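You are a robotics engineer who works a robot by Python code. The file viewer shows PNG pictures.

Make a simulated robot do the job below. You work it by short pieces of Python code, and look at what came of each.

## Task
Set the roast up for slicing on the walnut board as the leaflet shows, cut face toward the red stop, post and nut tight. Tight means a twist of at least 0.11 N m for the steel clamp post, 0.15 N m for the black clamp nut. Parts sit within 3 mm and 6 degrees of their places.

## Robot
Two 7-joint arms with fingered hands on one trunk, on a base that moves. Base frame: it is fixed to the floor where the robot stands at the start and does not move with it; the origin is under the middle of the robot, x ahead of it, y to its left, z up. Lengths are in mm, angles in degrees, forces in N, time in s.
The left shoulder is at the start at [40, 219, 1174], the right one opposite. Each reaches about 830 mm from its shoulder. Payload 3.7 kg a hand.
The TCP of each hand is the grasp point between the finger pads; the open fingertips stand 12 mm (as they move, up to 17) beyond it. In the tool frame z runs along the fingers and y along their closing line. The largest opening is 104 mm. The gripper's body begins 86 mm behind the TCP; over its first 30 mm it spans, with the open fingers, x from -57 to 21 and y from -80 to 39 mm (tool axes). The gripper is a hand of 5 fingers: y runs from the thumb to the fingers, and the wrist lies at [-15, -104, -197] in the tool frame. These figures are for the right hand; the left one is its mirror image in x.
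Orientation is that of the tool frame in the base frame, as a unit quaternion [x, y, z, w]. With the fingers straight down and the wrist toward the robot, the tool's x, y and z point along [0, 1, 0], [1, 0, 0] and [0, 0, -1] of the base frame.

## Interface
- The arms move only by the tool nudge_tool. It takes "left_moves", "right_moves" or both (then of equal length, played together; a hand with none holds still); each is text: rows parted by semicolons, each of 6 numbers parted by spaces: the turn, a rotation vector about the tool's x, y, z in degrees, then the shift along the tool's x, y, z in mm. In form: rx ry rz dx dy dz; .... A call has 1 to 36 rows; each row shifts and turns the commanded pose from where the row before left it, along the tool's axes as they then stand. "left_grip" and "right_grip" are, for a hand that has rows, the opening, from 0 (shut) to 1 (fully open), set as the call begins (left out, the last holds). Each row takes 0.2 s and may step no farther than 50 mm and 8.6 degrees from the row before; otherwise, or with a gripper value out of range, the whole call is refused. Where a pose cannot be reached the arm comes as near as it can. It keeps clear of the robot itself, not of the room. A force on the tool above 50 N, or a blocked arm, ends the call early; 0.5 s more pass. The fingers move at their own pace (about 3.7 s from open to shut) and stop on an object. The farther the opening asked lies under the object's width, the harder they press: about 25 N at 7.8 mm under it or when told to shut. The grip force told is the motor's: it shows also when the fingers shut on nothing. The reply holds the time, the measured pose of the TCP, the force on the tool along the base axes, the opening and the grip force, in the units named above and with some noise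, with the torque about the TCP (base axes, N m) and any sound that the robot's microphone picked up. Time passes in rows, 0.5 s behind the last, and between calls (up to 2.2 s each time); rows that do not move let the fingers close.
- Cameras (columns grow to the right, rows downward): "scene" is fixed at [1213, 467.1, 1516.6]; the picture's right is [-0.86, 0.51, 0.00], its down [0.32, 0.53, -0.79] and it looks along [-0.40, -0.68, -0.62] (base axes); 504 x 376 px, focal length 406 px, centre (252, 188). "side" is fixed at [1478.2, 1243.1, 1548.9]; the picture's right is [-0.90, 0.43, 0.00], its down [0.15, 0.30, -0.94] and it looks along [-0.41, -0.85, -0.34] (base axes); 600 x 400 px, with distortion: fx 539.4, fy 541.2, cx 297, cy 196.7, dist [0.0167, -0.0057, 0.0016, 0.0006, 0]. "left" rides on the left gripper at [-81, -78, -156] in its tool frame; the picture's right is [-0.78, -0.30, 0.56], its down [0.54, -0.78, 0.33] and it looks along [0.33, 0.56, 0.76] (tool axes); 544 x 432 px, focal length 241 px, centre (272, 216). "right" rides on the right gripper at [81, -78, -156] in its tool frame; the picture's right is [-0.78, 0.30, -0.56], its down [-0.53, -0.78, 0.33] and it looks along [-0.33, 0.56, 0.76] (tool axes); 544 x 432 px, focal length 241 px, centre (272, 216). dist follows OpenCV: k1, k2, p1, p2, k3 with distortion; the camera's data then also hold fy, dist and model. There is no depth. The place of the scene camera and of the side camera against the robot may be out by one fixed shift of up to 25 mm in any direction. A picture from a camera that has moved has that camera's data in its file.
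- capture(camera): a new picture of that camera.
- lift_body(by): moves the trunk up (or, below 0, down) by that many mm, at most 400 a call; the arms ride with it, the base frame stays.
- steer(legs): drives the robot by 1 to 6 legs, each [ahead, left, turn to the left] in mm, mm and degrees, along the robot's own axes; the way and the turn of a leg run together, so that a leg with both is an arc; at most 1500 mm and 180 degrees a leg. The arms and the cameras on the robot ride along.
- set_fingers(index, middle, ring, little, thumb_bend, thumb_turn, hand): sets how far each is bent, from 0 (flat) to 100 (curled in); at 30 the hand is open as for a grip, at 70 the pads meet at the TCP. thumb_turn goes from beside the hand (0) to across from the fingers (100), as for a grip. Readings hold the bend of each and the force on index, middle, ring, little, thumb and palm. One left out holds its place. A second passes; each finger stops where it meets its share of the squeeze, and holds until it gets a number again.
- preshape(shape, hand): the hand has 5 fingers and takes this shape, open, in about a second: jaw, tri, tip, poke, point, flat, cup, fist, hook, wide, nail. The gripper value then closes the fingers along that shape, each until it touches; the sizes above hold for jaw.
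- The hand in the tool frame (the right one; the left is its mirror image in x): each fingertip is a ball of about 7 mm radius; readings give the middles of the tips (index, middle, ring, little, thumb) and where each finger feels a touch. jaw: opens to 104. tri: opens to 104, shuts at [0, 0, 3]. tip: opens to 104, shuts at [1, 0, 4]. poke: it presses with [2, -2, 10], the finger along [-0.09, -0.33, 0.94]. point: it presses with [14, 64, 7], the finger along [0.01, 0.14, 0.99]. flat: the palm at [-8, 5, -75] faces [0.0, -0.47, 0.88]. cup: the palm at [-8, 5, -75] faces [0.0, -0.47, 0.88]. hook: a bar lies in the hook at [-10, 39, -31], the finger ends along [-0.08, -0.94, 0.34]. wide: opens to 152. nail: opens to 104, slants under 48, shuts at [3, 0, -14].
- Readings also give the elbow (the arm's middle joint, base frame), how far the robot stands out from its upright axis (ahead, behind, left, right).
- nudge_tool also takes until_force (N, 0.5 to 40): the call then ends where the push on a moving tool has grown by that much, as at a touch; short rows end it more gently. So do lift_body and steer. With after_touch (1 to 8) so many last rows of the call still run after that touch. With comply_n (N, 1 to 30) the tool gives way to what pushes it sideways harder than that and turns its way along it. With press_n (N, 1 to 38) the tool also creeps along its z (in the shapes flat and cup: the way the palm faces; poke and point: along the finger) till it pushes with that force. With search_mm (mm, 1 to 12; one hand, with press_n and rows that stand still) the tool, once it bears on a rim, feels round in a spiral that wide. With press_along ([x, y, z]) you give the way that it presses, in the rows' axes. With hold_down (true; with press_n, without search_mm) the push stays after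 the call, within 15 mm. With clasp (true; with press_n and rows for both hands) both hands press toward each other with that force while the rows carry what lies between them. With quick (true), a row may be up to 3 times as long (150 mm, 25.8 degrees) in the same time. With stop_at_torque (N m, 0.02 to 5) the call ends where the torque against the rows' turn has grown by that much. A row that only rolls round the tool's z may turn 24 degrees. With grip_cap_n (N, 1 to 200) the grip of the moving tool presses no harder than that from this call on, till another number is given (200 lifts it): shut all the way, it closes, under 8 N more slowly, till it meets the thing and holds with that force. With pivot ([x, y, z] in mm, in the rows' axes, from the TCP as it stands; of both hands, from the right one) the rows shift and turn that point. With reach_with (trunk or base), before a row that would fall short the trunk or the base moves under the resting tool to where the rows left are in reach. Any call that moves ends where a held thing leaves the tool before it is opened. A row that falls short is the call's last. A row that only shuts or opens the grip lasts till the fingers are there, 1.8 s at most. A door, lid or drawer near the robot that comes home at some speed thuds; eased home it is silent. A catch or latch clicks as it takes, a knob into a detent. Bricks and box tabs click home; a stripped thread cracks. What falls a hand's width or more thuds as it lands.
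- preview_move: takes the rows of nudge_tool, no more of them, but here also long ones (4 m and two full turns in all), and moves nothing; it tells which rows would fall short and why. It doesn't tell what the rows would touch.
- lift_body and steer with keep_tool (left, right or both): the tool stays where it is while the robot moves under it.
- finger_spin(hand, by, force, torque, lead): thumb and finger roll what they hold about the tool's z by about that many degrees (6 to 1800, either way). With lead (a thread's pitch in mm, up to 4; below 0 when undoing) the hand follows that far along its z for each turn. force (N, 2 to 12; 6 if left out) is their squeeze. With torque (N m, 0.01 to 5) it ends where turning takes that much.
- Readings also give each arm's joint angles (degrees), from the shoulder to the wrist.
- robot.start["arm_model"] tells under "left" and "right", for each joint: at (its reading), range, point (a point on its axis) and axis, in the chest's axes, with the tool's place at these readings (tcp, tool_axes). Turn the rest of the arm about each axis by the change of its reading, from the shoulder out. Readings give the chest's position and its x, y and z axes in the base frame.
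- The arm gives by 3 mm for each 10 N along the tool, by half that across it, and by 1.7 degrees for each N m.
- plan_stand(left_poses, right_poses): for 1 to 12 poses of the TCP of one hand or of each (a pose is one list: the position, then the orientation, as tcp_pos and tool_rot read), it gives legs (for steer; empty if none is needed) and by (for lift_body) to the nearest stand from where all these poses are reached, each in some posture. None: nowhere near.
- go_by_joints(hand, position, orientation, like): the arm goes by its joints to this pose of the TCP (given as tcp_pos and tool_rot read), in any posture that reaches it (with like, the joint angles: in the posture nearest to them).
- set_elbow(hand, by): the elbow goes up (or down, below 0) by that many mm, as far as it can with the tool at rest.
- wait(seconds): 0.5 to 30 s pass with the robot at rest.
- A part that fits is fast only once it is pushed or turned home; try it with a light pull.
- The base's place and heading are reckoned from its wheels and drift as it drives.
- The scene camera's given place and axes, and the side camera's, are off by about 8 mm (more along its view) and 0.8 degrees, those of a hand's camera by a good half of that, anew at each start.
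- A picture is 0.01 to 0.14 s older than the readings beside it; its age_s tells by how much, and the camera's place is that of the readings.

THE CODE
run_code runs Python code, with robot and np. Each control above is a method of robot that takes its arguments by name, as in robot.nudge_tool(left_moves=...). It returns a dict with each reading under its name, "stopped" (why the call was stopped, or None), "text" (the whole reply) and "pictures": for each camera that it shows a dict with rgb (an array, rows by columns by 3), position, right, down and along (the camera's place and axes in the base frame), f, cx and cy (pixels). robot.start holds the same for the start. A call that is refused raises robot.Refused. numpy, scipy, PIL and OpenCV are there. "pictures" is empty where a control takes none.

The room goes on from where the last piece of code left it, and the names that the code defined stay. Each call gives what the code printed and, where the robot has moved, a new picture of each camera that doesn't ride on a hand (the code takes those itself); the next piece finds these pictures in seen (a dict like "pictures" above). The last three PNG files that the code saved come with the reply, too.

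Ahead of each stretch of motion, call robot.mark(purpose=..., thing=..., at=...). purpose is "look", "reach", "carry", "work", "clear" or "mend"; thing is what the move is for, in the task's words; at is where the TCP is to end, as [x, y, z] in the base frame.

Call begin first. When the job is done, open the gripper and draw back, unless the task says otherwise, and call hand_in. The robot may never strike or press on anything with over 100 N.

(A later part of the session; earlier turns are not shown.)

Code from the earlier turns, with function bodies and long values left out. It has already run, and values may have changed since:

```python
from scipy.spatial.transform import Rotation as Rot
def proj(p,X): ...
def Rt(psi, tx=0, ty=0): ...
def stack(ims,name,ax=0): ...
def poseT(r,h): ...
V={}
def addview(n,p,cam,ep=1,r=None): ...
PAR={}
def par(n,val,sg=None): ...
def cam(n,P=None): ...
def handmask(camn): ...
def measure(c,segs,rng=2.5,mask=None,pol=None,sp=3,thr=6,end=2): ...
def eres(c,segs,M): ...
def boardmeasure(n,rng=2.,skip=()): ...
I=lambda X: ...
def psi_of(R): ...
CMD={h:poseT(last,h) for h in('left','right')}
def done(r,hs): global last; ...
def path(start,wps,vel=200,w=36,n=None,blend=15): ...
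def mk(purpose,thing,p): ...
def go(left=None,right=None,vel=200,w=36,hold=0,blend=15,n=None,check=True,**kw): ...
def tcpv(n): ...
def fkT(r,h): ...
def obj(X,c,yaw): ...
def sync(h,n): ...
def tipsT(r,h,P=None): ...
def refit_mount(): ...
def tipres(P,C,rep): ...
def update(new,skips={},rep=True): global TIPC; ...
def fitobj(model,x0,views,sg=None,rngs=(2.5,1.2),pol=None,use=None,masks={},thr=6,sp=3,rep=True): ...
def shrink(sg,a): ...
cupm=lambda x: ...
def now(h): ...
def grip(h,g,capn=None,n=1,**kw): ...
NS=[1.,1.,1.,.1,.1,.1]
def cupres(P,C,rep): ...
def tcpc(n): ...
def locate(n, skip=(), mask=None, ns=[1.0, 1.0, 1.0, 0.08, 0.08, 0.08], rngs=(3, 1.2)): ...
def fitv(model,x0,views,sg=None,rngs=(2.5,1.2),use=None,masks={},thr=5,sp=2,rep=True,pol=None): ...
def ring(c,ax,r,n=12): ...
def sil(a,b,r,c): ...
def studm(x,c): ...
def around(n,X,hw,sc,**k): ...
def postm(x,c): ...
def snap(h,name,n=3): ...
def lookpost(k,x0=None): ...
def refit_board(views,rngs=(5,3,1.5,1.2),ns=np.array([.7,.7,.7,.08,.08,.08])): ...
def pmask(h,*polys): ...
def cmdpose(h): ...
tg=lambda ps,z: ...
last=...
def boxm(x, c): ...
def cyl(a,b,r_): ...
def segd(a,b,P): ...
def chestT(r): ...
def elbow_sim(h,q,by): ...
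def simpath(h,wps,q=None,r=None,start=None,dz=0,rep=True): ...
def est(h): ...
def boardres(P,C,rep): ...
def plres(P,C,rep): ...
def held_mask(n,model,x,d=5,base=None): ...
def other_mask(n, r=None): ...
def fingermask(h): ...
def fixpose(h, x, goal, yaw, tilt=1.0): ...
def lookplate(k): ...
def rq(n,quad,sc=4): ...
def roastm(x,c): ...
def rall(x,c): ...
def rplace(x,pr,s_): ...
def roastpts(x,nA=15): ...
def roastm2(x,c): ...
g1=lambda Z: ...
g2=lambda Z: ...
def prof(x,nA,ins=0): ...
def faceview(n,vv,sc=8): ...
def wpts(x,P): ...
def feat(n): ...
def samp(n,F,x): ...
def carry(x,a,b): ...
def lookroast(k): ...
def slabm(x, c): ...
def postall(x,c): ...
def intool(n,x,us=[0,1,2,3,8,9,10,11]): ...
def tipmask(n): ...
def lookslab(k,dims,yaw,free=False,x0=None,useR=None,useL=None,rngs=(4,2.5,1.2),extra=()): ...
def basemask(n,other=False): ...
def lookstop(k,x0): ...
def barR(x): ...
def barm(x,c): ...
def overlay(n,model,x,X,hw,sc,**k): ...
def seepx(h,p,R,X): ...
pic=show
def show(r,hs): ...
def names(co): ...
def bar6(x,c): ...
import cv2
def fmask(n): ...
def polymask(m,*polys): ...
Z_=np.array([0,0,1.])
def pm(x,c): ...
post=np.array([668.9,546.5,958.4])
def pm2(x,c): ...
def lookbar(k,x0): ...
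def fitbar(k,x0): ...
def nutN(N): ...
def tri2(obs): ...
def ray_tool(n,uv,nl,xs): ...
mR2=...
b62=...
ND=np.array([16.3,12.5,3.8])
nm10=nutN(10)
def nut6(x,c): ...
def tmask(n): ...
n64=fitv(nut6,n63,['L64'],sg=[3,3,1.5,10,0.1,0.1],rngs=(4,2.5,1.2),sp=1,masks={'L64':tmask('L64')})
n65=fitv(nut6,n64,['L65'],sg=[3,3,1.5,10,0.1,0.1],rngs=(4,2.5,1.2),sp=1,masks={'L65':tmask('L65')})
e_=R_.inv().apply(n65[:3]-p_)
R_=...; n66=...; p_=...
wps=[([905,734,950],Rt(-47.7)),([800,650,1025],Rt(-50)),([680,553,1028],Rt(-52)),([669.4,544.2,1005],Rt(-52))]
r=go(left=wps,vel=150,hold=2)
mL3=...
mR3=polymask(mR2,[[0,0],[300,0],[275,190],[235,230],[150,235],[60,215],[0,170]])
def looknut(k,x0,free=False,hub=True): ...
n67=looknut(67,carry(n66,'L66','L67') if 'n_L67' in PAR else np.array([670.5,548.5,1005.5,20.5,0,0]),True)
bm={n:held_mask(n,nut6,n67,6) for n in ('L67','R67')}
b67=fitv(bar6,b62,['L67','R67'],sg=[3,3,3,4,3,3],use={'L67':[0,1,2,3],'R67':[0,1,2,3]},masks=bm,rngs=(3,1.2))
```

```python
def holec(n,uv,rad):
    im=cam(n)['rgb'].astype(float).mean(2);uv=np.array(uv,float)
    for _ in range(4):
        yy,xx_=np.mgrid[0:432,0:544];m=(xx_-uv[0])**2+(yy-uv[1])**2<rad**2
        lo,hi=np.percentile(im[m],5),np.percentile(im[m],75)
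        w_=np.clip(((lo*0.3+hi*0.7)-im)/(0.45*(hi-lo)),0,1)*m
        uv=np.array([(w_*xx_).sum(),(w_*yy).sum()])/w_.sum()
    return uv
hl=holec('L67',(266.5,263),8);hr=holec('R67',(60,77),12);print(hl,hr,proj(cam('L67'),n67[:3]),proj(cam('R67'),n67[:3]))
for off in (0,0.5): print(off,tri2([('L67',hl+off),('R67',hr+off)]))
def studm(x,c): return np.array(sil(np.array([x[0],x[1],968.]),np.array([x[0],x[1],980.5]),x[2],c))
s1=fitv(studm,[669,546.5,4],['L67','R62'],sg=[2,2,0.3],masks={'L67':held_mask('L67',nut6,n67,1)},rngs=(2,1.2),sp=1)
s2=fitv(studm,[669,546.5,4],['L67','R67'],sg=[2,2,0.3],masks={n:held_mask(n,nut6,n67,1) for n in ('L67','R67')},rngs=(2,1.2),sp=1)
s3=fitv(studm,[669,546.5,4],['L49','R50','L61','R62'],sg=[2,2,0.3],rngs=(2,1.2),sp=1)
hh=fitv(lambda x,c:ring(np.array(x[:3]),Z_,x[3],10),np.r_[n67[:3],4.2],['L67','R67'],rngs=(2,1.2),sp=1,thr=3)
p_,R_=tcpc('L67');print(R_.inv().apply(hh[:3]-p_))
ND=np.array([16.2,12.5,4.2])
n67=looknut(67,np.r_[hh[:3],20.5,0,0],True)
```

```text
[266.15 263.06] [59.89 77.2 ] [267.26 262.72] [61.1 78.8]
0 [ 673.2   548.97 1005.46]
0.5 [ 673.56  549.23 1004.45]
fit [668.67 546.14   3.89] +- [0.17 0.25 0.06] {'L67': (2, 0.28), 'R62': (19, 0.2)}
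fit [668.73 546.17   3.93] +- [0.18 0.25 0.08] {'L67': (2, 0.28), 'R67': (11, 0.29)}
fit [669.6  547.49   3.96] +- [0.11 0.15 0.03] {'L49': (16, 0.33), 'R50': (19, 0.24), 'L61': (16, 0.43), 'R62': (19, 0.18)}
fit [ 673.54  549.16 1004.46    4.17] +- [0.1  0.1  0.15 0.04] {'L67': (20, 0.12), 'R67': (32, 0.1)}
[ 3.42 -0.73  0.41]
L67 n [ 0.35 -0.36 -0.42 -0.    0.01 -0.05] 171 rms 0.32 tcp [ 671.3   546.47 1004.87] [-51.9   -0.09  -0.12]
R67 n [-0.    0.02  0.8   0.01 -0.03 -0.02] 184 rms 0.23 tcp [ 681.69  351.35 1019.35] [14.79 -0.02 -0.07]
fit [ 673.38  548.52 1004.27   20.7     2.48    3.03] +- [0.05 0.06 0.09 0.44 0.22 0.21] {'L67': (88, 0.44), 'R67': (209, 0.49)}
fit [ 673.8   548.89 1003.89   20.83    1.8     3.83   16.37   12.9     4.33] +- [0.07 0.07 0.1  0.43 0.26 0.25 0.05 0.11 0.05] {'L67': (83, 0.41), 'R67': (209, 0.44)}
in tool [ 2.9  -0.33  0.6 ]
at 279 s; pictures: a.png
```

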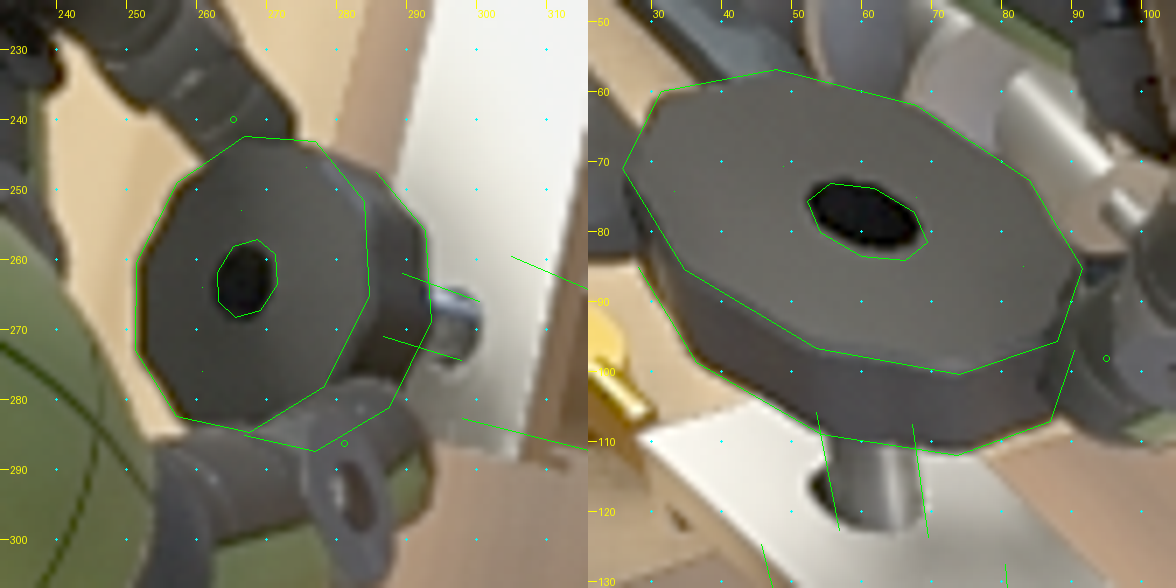

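```python
p0,R0_=CMD['left']
r=go(left=[(p0+[-3.5,-2.2,-1.5],Rot.from_rotvec(np.radians([-0.8,-0.8,0]))*R0_)],vel=10,w=6,hold=2)
def lookhole(k,x0):
    x=looknut(k,x0)
    h_=fitv(lambda x,c:ring(np.array(x[:3]),Z_,x[3],10),np.r_[x[:3],4.2],['L%d'%k,'R%d'%k],rngs=(2.5,1.2),sp=1,thr=3)
    return x,h_
n68,h68=lookhole(68,np.array([669.5,546.5,1002.8,20.7,1,1]))
```

```text
t 280.1 stopped None chest z 1225.3 {"left joints allow a turn about the tool's z of": [20.0, -110.0]}
left [ 668.2   544.65 1002.7 ] [-51.88  -1.36   0.32] cmd [ 665.9  542.  1003.5] [-52.    -1.12   0.14]
   F [-0.58 -0.62 -0.45] T [ 0.01  0.   -0.03] w 27.2 g 12.2 [11.4, 0.1, 0.0, 0.1, 11.2, 0.0] [[-0.1, 16.0, 3.8], None, None, None, [1.1, -16.9, 2.6]]
   q [111.1, 56.8, -120.1, 138.9, 54.5, -48.3, 58.6] elb [ 606.  920. 1285.]
L68 n [-0.61  0.44 -0.34 -0.01  0.01 -0.04] 170 rms 0.33 tcp [ 667.43  543.56 1003.15] [-51.86  -1.44   0.37]
R68 n [-0.13  0.05  0.58  0.03 -0.04 -0.03] 182 rms 0.13 tcp [ 681.45  351.56 1019.45] [14.82 -0.03 -0.07]
fit [ 669.56  546.02 1002.99   19.02   -1.24    2.14] +- [0.05 0.06 0.09 0.46 0.23 0.21] {'L68': (80, 0.46), 'R68': (204, 0.49)}
in tool [ 3.19 -0.63  0.17]
fit [ 669.74  546.33 1002.93    4.15] +- [0.1  0.09 0.15 0.04] {'L68': (20, 0.14), 'R68': (32, 0.11)}
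at 280 s; pictures: scene, side, a.png
```

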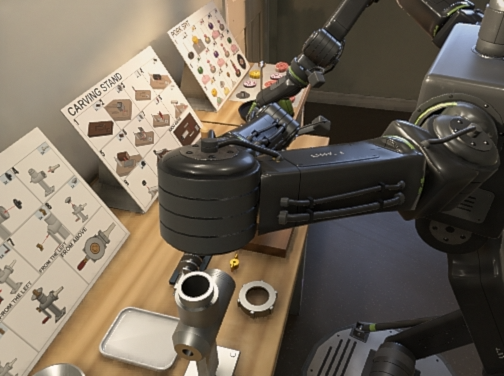

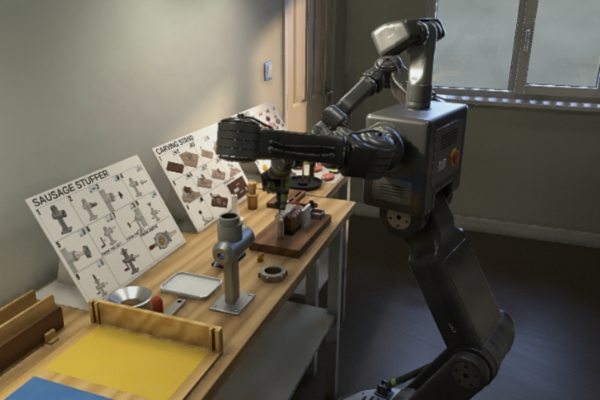

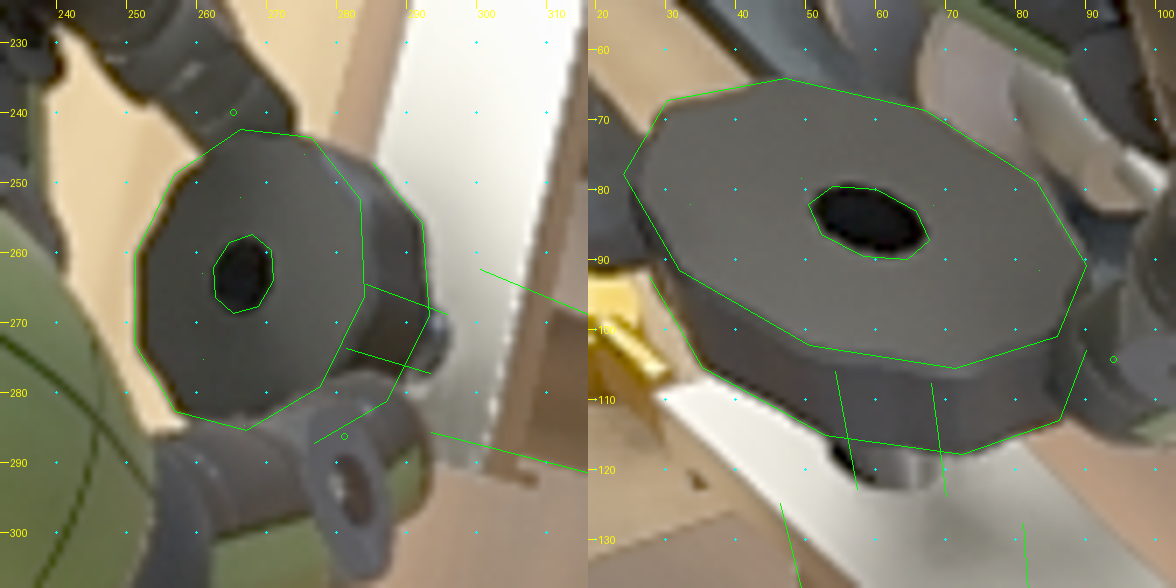

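```python
p0,R0_=CMD['left']
r=go(left=[(p0+[-0.2,0.2,-14],R0_)],vel=7,hold=2,until_force=2.5)
dz_=poseT(r,'left')[0][2]-1002.7
n69,h69=lookhole(69,n68+[0,0,dz_,0,0,0])
```

```text
t 281.6 stopped stopped in row 5 (left hand): the force on the tool changed by as much as was asked; the commanded pose now lies on the row's line, as far along as the tool got chest z 1225.3 {"left joints allow a turn about the tool's z of": [20.0, -110.0]}
left [668.2  544.93 999.5 ] [-51.88  -1.36   0.32] cmd [665.7 542.2 989.5] [-52.    -1.12   0.14]
   F [-1.06  0.19 -0.5 ] T [ 0.01  0.01 -0.02] w 27.2 g 12.0 [11.1, 0.1, 0.0, 0.0, 11.5, 0.1] [[0.2, 16.1, 5.0], None, None, None, [2.0, -16.3, 3.0]]
   q [110.5, 56.9, -120.2, 138.8, 53.8, -48.1, 58.6] elb [ 607.  921. 1281.]
L69 n [-0.54 -0.3  -0.53  0.01 -0.01 -0.06] 177 rms 0.31 tcp [667.87 544.36 999.98] [-51.88  -1.37   0.28]
R69 n [-0.02 -0.03  0.74  0.02 -0.03 -0.03] 183 rms 0.19 tcp [ 681.62  351.62 1019.41] [14.8  -0.02 -0.08]
fit [670.09 546.52 999.48  20.65   1.26   2.32] +- [0.05 0.06 0.1  0.47 0.22 0.23] {'L69': (82, 0.45), 'R69': (200, 0.55)}
in tool [ 3.08 -0.34  0.51]
fit [670.31 547.24 999.61   4.14] +- [0.1  0.09 0.15 0.04] {'L69': (20, 0.07), 'R69': (32, 0.11)}
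at 282 s; pictures: scene, side, a.png
```

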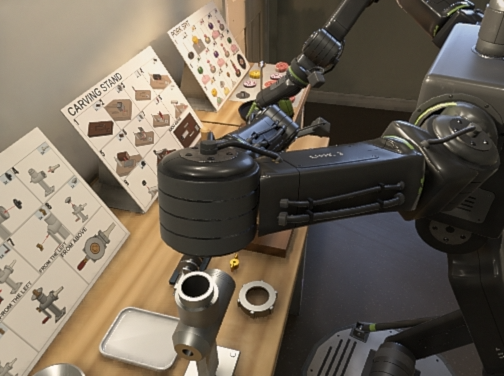

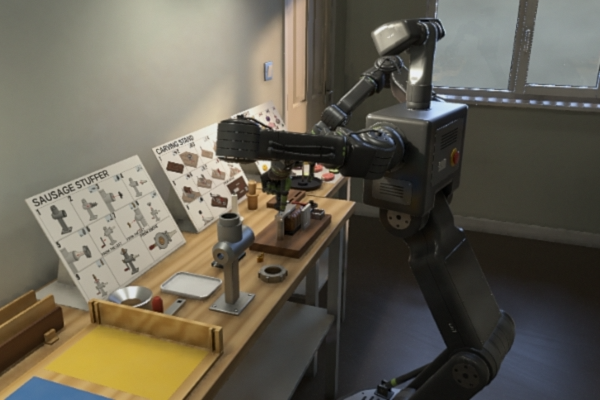

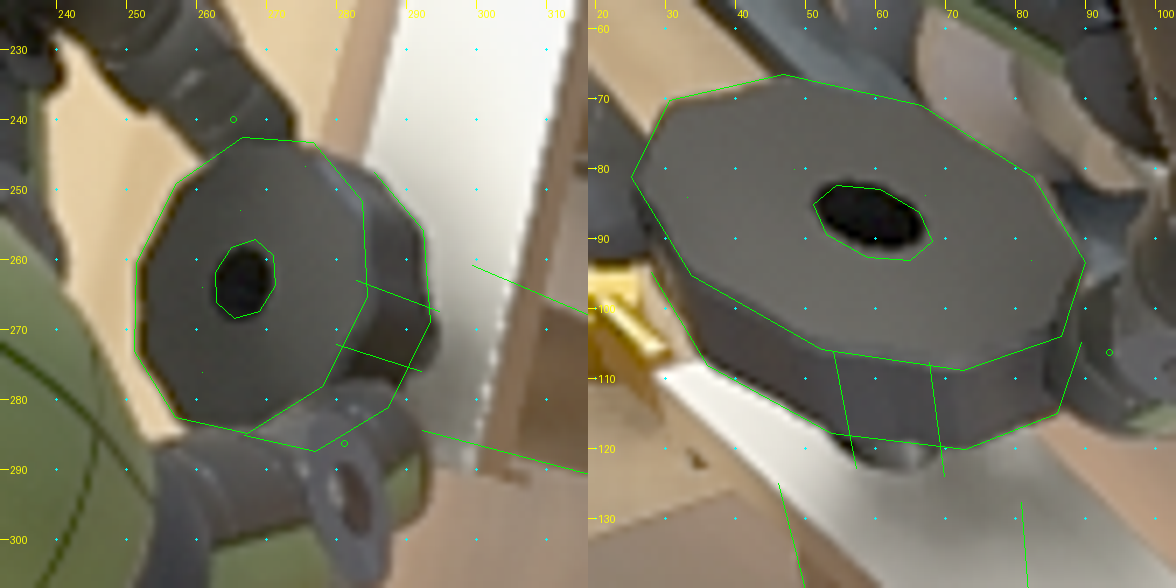

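```python
p0,R0_=CMD['left']
r=go(left=[(p0+[-0.8,-0.3,-0.6],R0_),(p0+[-1.0,-0.4,-11],R0_)],vel=6,blend=0.5,hold=2,until_force=4)
dz_=poseT(r,'left')[0][2]-999.5
n70,h70=lookhole(70,n69+[-0.8,0,dz_,0,0,0])
```

```text
t 284.8 stopped stopped in row 13 (left hand): the force on the tool changed by as much as was asked; the commanded pose now lies on the row's line, as far along as the tool got chest z 1225.3 {"left joints allow a turn about the tool's z of": [20.0, -110.0]}
left [666.66 543.77 990.  ] [-51.88  -1.36   0.32] cmd [667.2  544.53 988.5 ] [-51.88  -1.36   0.32]
   F [-0.94  3.62  2.13] T [ 0.04 -0.01  0.03] w 27.2 g 11.9 [10.8, 0.1, 0.0, 0.0, 11.8, 0.0] [[0.2, 15.0, 4.0], None, None, None, [0.8, -17.2, 2.8]]
   q [108.3, 56.6, -120.3, 138.6, 50.9, -48.1, 59.9] elb [ 609.  917. 1272.]
L70 n [-1.32  0.54 -0.   -0.02 -0.02 -0.04] 185 rms 0.29 tcp [666.94 543.81 989.81] [-51.86  -1.32   0.31]
R70 n [-0.05  0.02  0.7   0.02 -0.03 -0.03] 182 rms 0.19 tcp [ 681.48  351.66 1019.42] [14.81 -0.02 -0.08]
fit [669.06 546.36 989.53  20.55   2.91   0.92] +- [0.06 0.06 0.1  0.48 0.25 0.24] {'L70': (86, 0.42), 'R70': (183, 0.55)}
in tool [ 3.23 -0.7   0.28]
fit [669.23 546.93 989.86   4.14] +- [0.1  0.09 0.15 0.04] {'L70': (20, 0.09), 'R70': (31, 0.08)}
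at 285 s; pictures: scene, side, a.png
```

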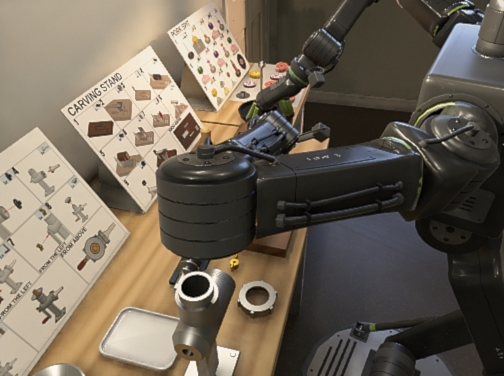

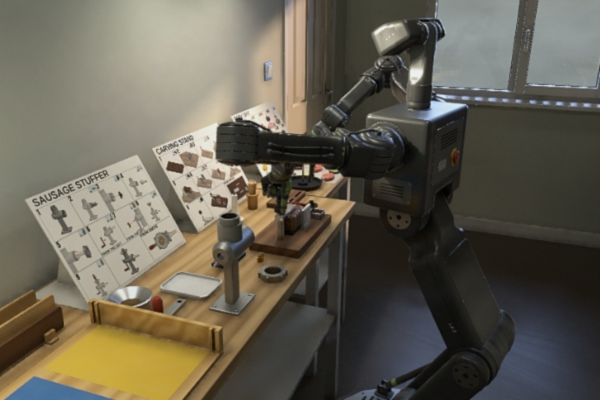

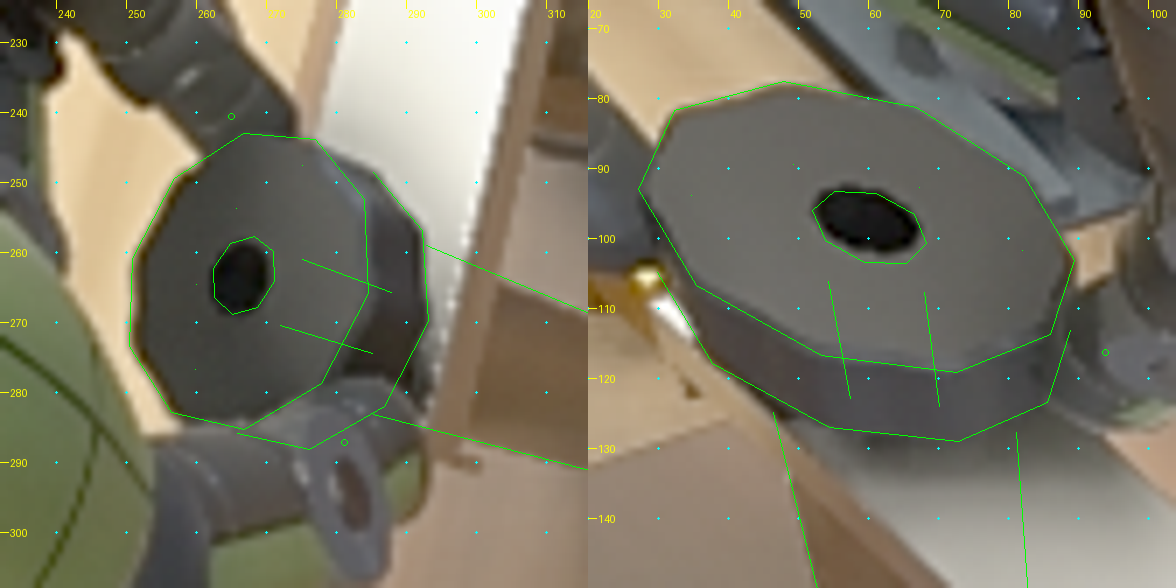

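```python
mk('work','black clamp nut',[669.2,545.7,983])
p0,R0_=CMD['left']
r=grip('left',0.38)
r=go(left=[(p0+[2.0,1.7,-2.6],Rt(-51.9,-0.2,0.1))],vel=10,w=6,hold=1)
print(r['left_fingertips'])
n71,h71=lookhole(71,n70)
p_,R_=tcpc('L71');print(R_.inv().apply(h71[:3]-p_))
```

```text
t 286.1 stopped None chest z 1225.3 {"left joints allow a turn about the tool's z of": [20.0, -110.0]}
left [666.81 543.49 989.7 ] [-52.    -1.48   0.22] cmd [666.66 543.77 990.  ] [-51.88  -1.36   0.32]
   F [-0.52  0.46  0.28] T [-0.01 -0.    0.03] w 39.6 g 0.0 [0.0, 0.0, 0.0, 0.1, 0.0, 0.0] 
   q [108.2, 56.6, -120.3, 138.7, 50.7, -48.0, 60.0] elb [ 609.  917. 1272.]
   tips [[0.5, 27.0, 3.9], [8.0, -3.9, -47.2], [24.6, -5.9, -56.6], [37.3, -7.5, -64.1], [0.0, -27.9, 3.1]]
t 287.3 stopped None chest z 1225.3 {"left joints allow a turn about the tool's z of": [20.0, -110.0]}
left [670.6  544.83 986.1 ] [-51.88  -0.11   0.01] cmd [668.66 545.47 987.4 ] [-51.9  -0.2   0.1]
   F [0.55 0.86 0.4 ] T [ 0.02 -0.01 -0.04] w 39.6 g 0.1 [0.0, 0.1, 0.0, 0.0, 0.0, 0.0] 
   q [108.4, 56.2, -120.7, 137.4, 52.8, -47.6, 58.4] elb [ 610.  919. 1275.]
[[0.5, 27.0, 3.9], [8.0, -3.9, -47.2], [25.2, -6.3, -54.9], [36.6, -8.1, -62.1], [0.0, -27.9, 3.1]]
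L71 n [-0.53 -0.56 -0.28  0.02 -0.   -0.06] 191 rms 0.28 tcp [670.13 545.53 986.33] [-51.86  -0.24   0.09]
R71 n [-0.13  0.14  0.67  0.02 -0.03 -0.02] 179 rms 0.18 tcp [ 681.45  351.46 1019.36] [14.8  -0.03 -0.07]
fit [669.18 546.59 989.07  19.81   2.8    0.64] +- [0.04 0.04 0.07 0.39 0.2  0.2 ] {'L71': (124, 0.44), 'R71': (229, 0.55)}
in tool [-0.1  -1.41 -2.75]
fit [669.24 547.05 989.63   4.15] +- [0.1  0.09 0.15 0.04] {'L71': (20, 0.11), 'R71': (31, 0.09)}
[ 0.24 -1.73 -3.31]
at 287 s; pictures: scene, side, a.png
```

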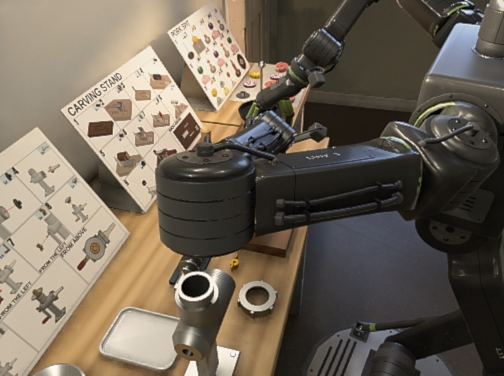

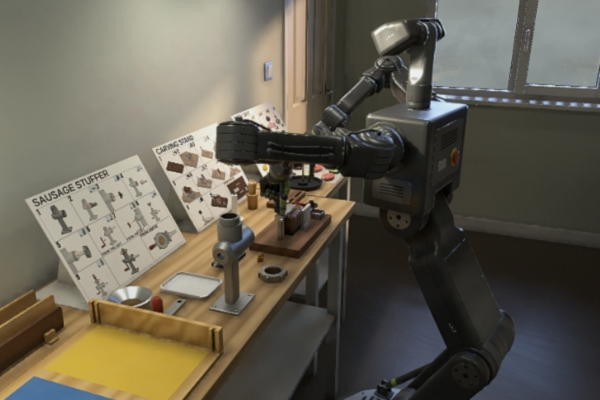

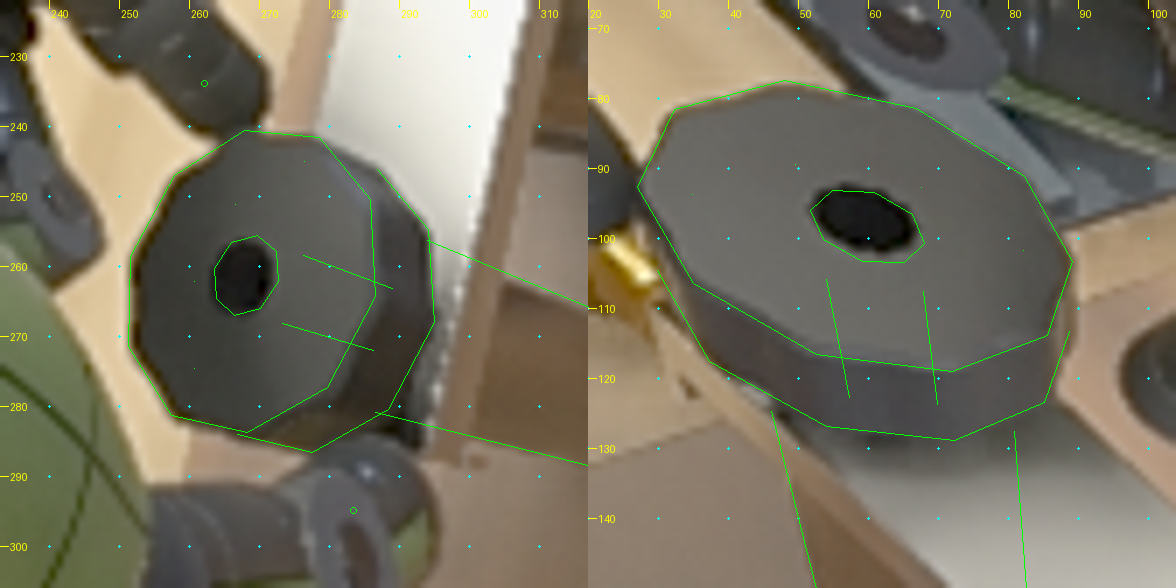

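```python
def spin(by,**k):
    global last
    z0=poseT(last,'left')[0][2]
    r=robot.finger_spin(hand='left',by=by,**k)
    done(r,['left'])
    print([l for l in r['text'].splitlines() if not l.startswith(('left_','right_','chest','robot','stands','trunk','time'))])
    p0,R0_=CMD['left'];CMD['left']=(p0+[0,0,poseT(r,'left')[0][2]-z0],R0_)
    return r
def barnow(k,xn,x0):
    ns=['L%d'%k,'R%d'%k]
    ms={n:held_mask(n,nut6,xn,8) for n in ns}
    ms[ns[0]]=np.maximum(ms[ns[0]],tmask(ns[0]));ms[ns[1]]=polymask(ms[ns[1]],[[0,0],[330,0],[330,260],[190,285],[0,260]])
    x=fitv(bar6,x0,ns,sg=[3,3,3,6,3,3],use={n:[0,1,2,3] for n in ns},masks=ms,rngs=(5,2.5,1.2));print('tip',x[:3]+barR(x)[:,0]*96);return x
b71=barnow(71,n71,b67)
r=spin(360,force=6,torque=0.07,lead=1.5)
n72,h72=lookhole(72,n71-[0,0,1.5,0,0,0]);b72=barnow(72,n72,b71)
pic('L72','b.png');pic('R72','c.png')
```

```text
fit [668.7  547.84 965.22 -90.36  -0.86   0.53] +- [0.23 0.07 0.4  0.16 0.29 0.35] {'L71': (84, 0.11), 'R71': (108, 0.13)}
tip [668.09 451.86 966.67]
t 312.0 stopped None chest z 1225.3 {}
left [669.68 545.17 985.1 ] [-51.88  -0.11   0.01] cmd [668.66 545.47 987.4 ] [-51.9  -0.2   0.1]
   F [-0.38  0.24 -0.05] T [-0.01 -0.04 -0.02] w 39.5 g 0.2 [0.1, 0.0, 0.0, 0.0, 0.0, 0.0] 
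   q [108.1, 56.1, -120.7, 137.4, 52.3, -47.6, 58.6] elb [ 612.  915. 1273.]
['fingers rolled: 359.0', 'strokes: 11']
L72 n [-0.35  0.56 -0.75 -0.01  0.01 -0.02] 192 rms 0.28 tcp [669.87 545.26 984.91] [-51.87  -0.28   0.12]
R72 n [-0.04  0.07  0.74  0.02 -0.03 -0.02] 182 rms 0.21 tcp [ 681.5   351.51 1019.37] [14.81 -0.02 -0.08]
fit [669.07 546.79 987.58  20.35   2.34   0.83] +- [0.05 0.05 0.08 0.41 0.23 0.21] {'L72': (107, 0.57), 'R72': (212, 0.62)}
in tool [ 0.32 -1.69 -2.68]
fit [669.32 547.17 987.71   4.2 ] +- [0.1  0.09 0.16 0.04] {'L72': (20, 0.11), 'R72': (31, 0.13)}
fit [669.08 547.81 964.56 -90.54  -1.12   0.93] +- [0.23 0.07 0.39 0.16 0.29 0.35] {'L72': (85, 0.11), 'R72': (109, 0.13)}
tip [668.19 451.83 966.44]
at 312 s; pictures: scene, side, a.png, b.png, c.png
```

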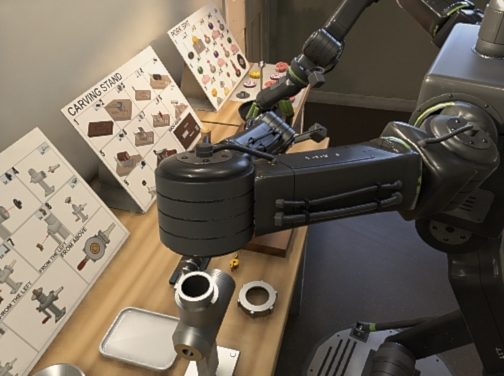

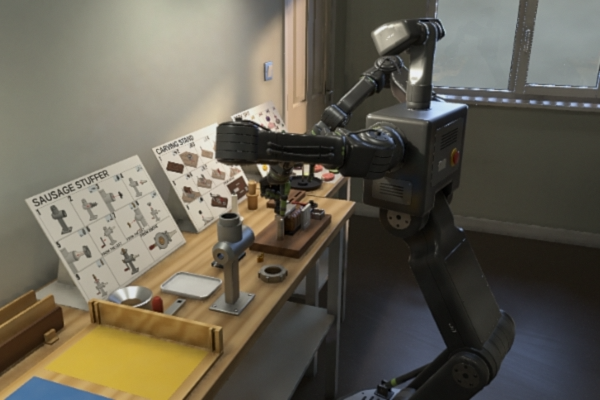

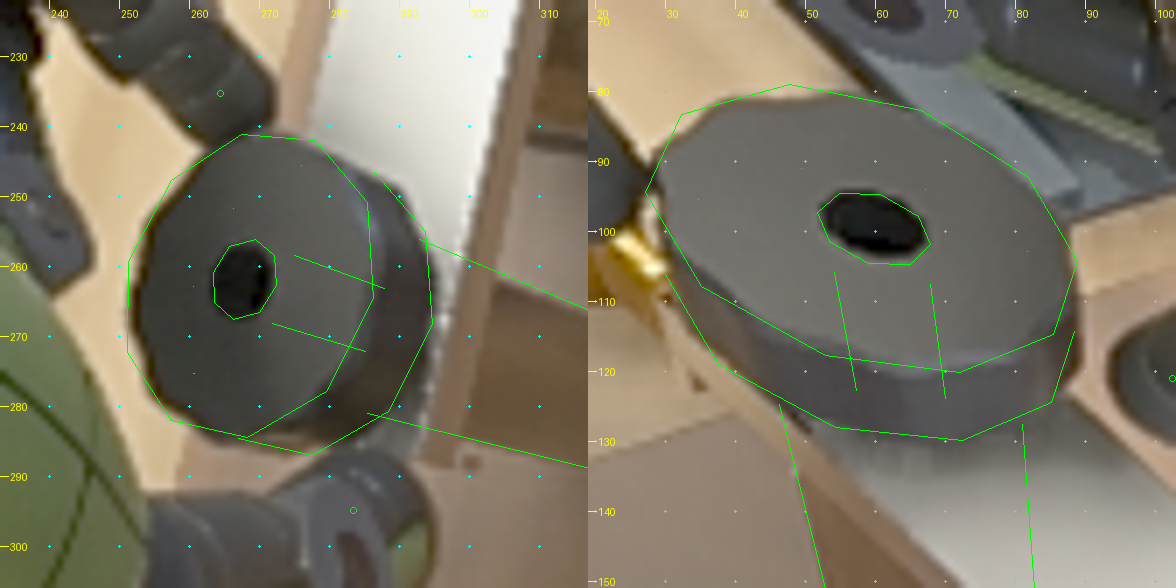

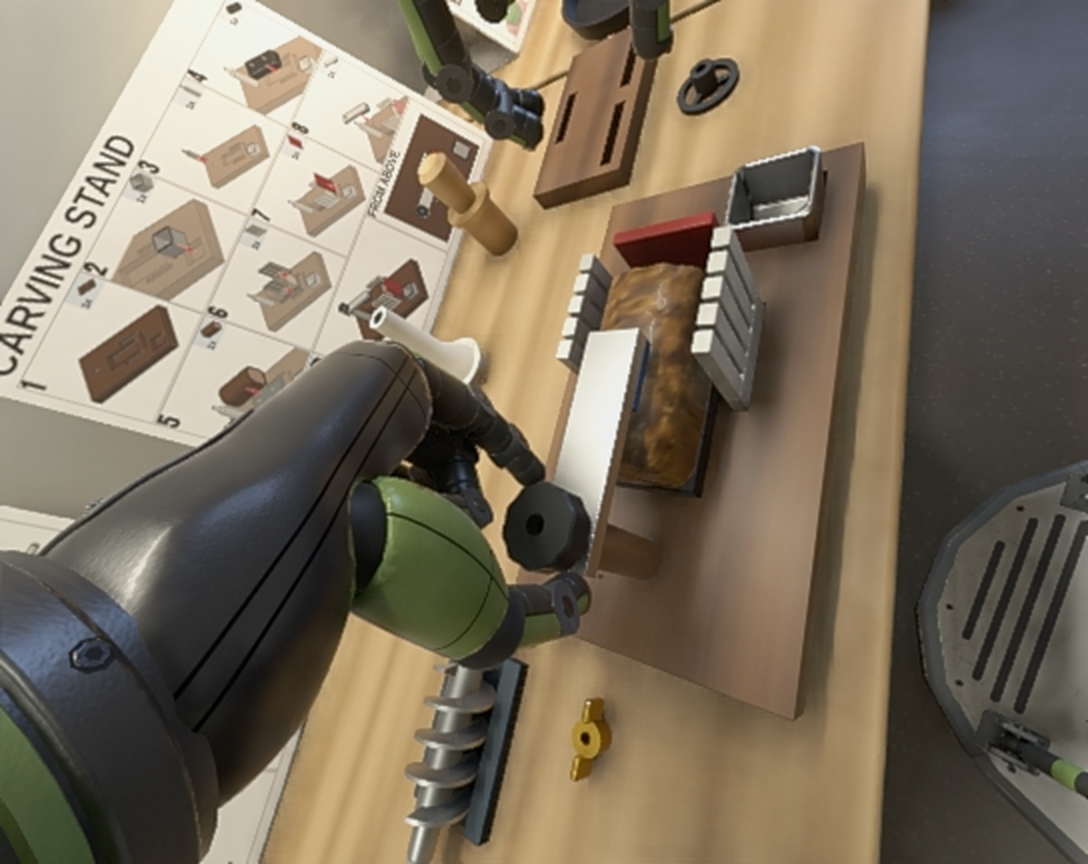

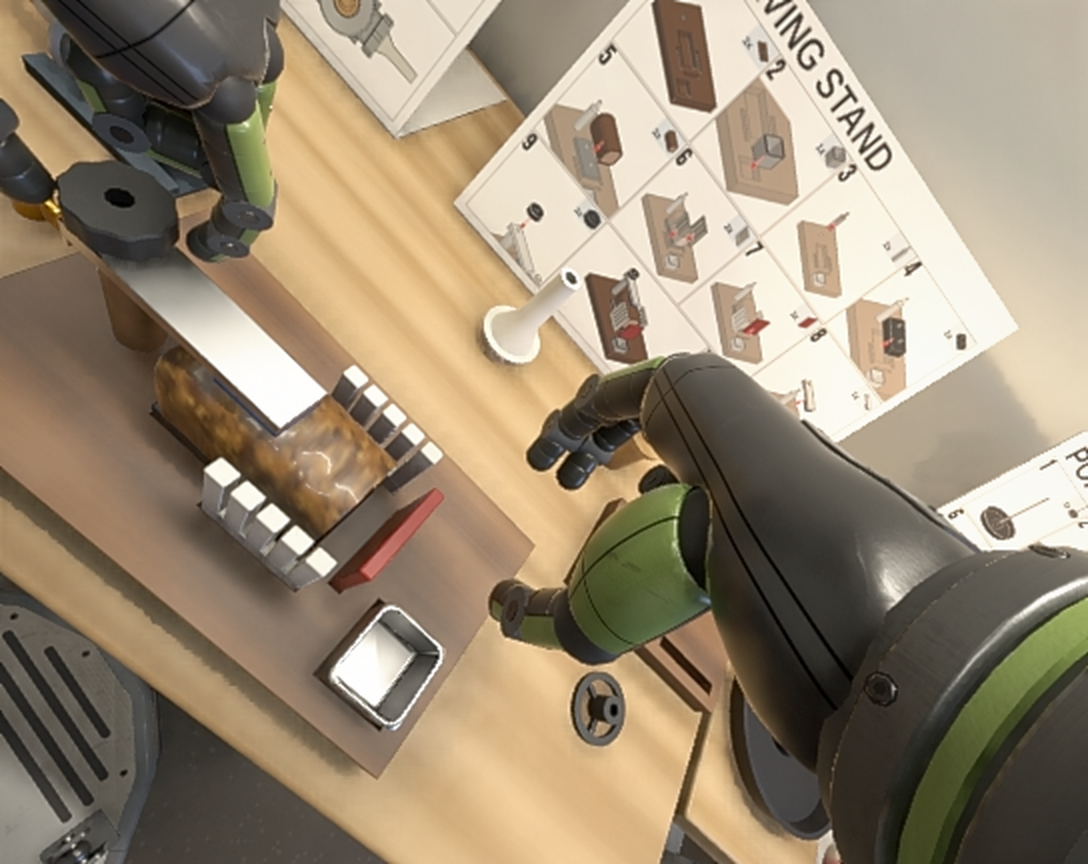

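```python
import contextlib,io
def quiet(f,*a,**k):
    with contextlib.redirect_stdout(io.StringIO()): return f(*a,**k)
def bartip(img):
    g_=img.astype(float);sub=g_[170:225,105:175];m=(sub.min(2)>170)
    m[:22,58:]=False
    n_,lab=cv2.connectedComponents(m.astype(np.uint8));big=1+np.argmax([(lab==i).sum() for i in range(1,n_)])
    yy,xx_=np.nonzero(lab==big);return np.array([xx_.mean()+105,yy.mean()+170,len(yy)])
def cap(h):
    o=robot.capture(camera=h);return o['pictures'][h]['rgb'] if 'pictures' in o else o['rgb']
ref=bartip(cam('R72')['rgb']);print(ref,bartip(cam('R71')['rgb']),bartip(cam('R62')['rgb']),bartip(cap('right')))
for by in (198,66,66,66,66,66):
    r=spin(by,force=6,torque=0.07,lead=1.8)
    t_=bartip(cap('right'));print('bar',t_-ref)
    if r['stopped'] or r.get('fingers rolled',0)<by-8 or np.abs((t_-ref)[:2]).max()>1.2: break
n73,h73=lookhole(73,n72-[0,0,2,0,0,0]);b73=barnow(73,n73,b72)
pic('L73','b.png');pic('R73','c.png')
```

```text
[ 132.77  188.09 1431.  ] [ 132.67  188.09 1425.  ] [ 132.65  188.4  1445.  ] [ 132.72  188.05 1424.  ]
t 329.0 stopped None chest z 1225.3 {}
left [669.6  545.24 984.6 ] [-51.88  -0.11   0.01] cmd [668.66 545.47 986.4 ] [-51.9  -0.2   0.1]
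   F [0.29 0.15 0.15] T [ 0.01 -0.02  0.  ] w 39.5 g 0.0 [0.0, 0.0, 0.0, 0.1, 0.0, 0.0] 
   q [108.0, 56.1, -120.7, 137.4, 52.2, -47.6, 58.6] elb [ 612.  915. 1273.]
['fingers rolled: 196.0', 'strokes: 7']
bar [ 0.04 -0.    1.  ]
t 340.5 stopped None chest z 1225.3 {}
left [669.38 545.73 983.8 ] [-51.88  -0.11   0.01] cmd [668.66 545.47 985.9 ] [-51.9  -0.2   0.1]
   F [0.02 0.06 0.01] T [0.01 0.04 0.01] w 38.4 g 0.1 [0.0, 0.0, 0.0, 0.0, 0.0, 0.0] 
   q [107.8, 56.1, -120.7, 137.4, 52.0, -47.6, 58.7] elb [ 612.  915. 1273.]
['fingers rolled: 65.0', 'strokes: 4']
bar [-0.05 -0.06 -9.  ]
t 349.8 stopped None chest z 1225.3 {}
left [669.38 545.73 983.8 ] [-51.88  -0.11   0.01] cmd [668.66 545.47 985.1 ] [-51.9  -0.2   0.1]
   F [-0.11 -0.32  0.13] T [ 0.01  0.01 -0.03] w 39.2 g 0.1 [0.1, 0.0, 0.0, 0.0, 0.1, 0.1] 
   q [107.8, 56.1, -120.7, 137.4, 52.0, -47.6, 58.7] elb [ 612.  915. 1273.]
['fingers rolled: 64.0', 'strokes: 3']
bar [-0.06  0.01 -1.  ]
t 360.8 stopped None chest z 1225.3 {}
left [669.24 545.73 983.8 ] [-51.88   0.     0.  ] cmd [668.66 545.47 985.1 ] [-51.9  -0.2   0.1]
   F [0.1  0.19 0.03] T [ 0.02  0.01 -0.01] w 37.9 g 0.0 [0.0, 0.0, 0.0, 0.0, 0.1, 0.1] 
   q [107.8, 56.1, -120.7, 137.4, 52.0, -47.6, 58.7] elb [ 612.  915. 1273.]
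['fingers rolled: 65.0', 'strokes: 4']
bar [-0.75  0.32  8.  ]
t 368.1 stopped the twist at the wrist rose to the torque asked for chest z 1225.3 {}
left [669.89 545.1  982.6 ] [-51.88   0.     0.  ] cmd [668.66 545.47 985.1 ] [-51.9  -0.2   0.1]
   F [0.07 0.02 0.02] T [-0.01  0.01 -0.01] w 37.9 g 0.2 [0.1, 0.0, 0.0, 0.0, 0.0, 0.0] 
   q [107.7, 56.0, -120.8, 137.3, 51.8, -47.6, 58.8] elb [ 614.  913. 1274.]
['fingers rolled: 52.0', 'strokes: 2', 'stopped: the twist at the wrist rose to the torque asked for']
bar [-2.18  1.23 27.  ]
Traceback (most recent call last):
  File "code142", line 16, in <module>
    n73,h73=lookhole(73,n72-[0,0,2,0,0,0]);b73=barnow(73,n73,b72)
            ~~~~~~~~^^^^^^^^^^^^^^^^^^^^^^
  File "code137", line 4, in lookhole
    x=looknut(k,x0)
  File "code135", line 6, in looknut
    if L_ not in V: snap('left',L_);snap('right',Rn)
                    ~~~~^^^^^^^^^^^
  File "code32", line 8, in snap
    addview(name,cap(h,n),h,1 if h in('left','right') else 0,last); return V[name]['p']
                 ~~~^^^^^
TypeError: cap() takes 1 positional argument but 2 were given
at 368 s; pictures: scene, side
```

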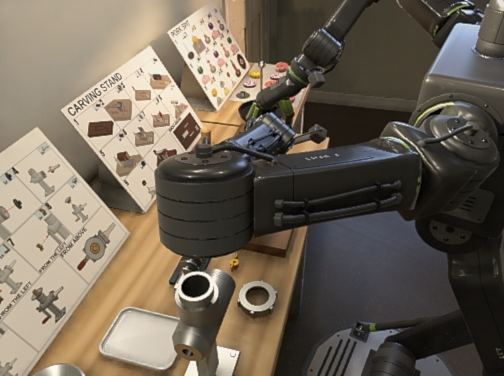

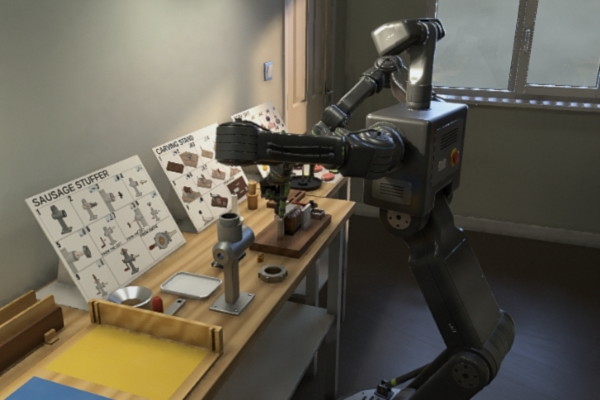

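```python
cap1=cap
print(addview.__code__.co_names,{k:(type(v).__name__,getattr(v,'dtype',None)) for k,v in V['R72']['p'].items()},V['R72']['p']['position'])
def cap(h,n=3):
    ps_=[]
    for i in range(n):
        o=robot.capture(camera=h);ps_.append(o['pictures'][h] if 'pictures' in o else o)
    p=dict(ps_[-1]);p['rgb']=np.mean([q['rgb'].astype(float) for q in ps_],0).round().astype(np.uint8)
    for k in ('position','right','down','along'): p[k]=np.mean([np.array(q[k],float) for q in ps_],0)
    return p
snap('left','L73');snap('right','R73');print(V['R73']['p']['position'])
n73,h73=lookhole(73,n72-[0,0,2,0,0,0]);b73=barnow(73,n73,b72-[0,0,0,1.5,0,0])
pic('L73','b.png');pic('R73','c.png')
```

```text
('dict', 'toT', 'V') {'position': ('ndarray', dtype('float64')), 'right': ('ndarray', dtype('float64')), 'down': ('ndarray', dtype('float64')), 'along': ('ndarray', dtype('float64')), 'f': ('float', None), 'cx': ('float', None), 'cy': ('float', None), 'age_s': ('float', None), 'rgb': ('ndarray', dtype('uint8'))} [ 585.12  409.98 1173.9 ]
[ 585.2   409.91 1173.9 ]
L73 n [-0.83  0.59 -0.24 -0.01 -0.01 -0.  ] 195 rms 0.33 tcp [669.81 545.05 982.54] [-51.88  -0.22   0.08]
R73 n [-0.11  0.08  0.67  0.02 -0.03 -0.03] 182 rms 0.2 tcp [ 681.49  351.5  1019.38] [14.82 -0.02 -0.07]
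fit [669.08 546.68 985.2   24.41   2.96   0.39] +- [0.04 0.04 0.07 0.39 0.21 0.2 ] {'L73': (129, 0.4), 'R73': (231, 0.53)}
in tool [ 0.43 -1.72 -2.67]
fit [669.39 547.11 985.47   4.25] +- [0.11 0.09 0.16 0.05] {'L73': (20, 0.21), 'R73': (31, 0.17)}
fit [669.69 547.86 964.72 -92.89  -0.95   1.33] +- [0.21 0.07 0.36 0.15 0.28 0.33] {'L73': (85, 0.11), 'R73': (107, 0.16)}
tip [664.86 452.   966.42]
at 368 s; pictures: a.png, b.png, c.png
```

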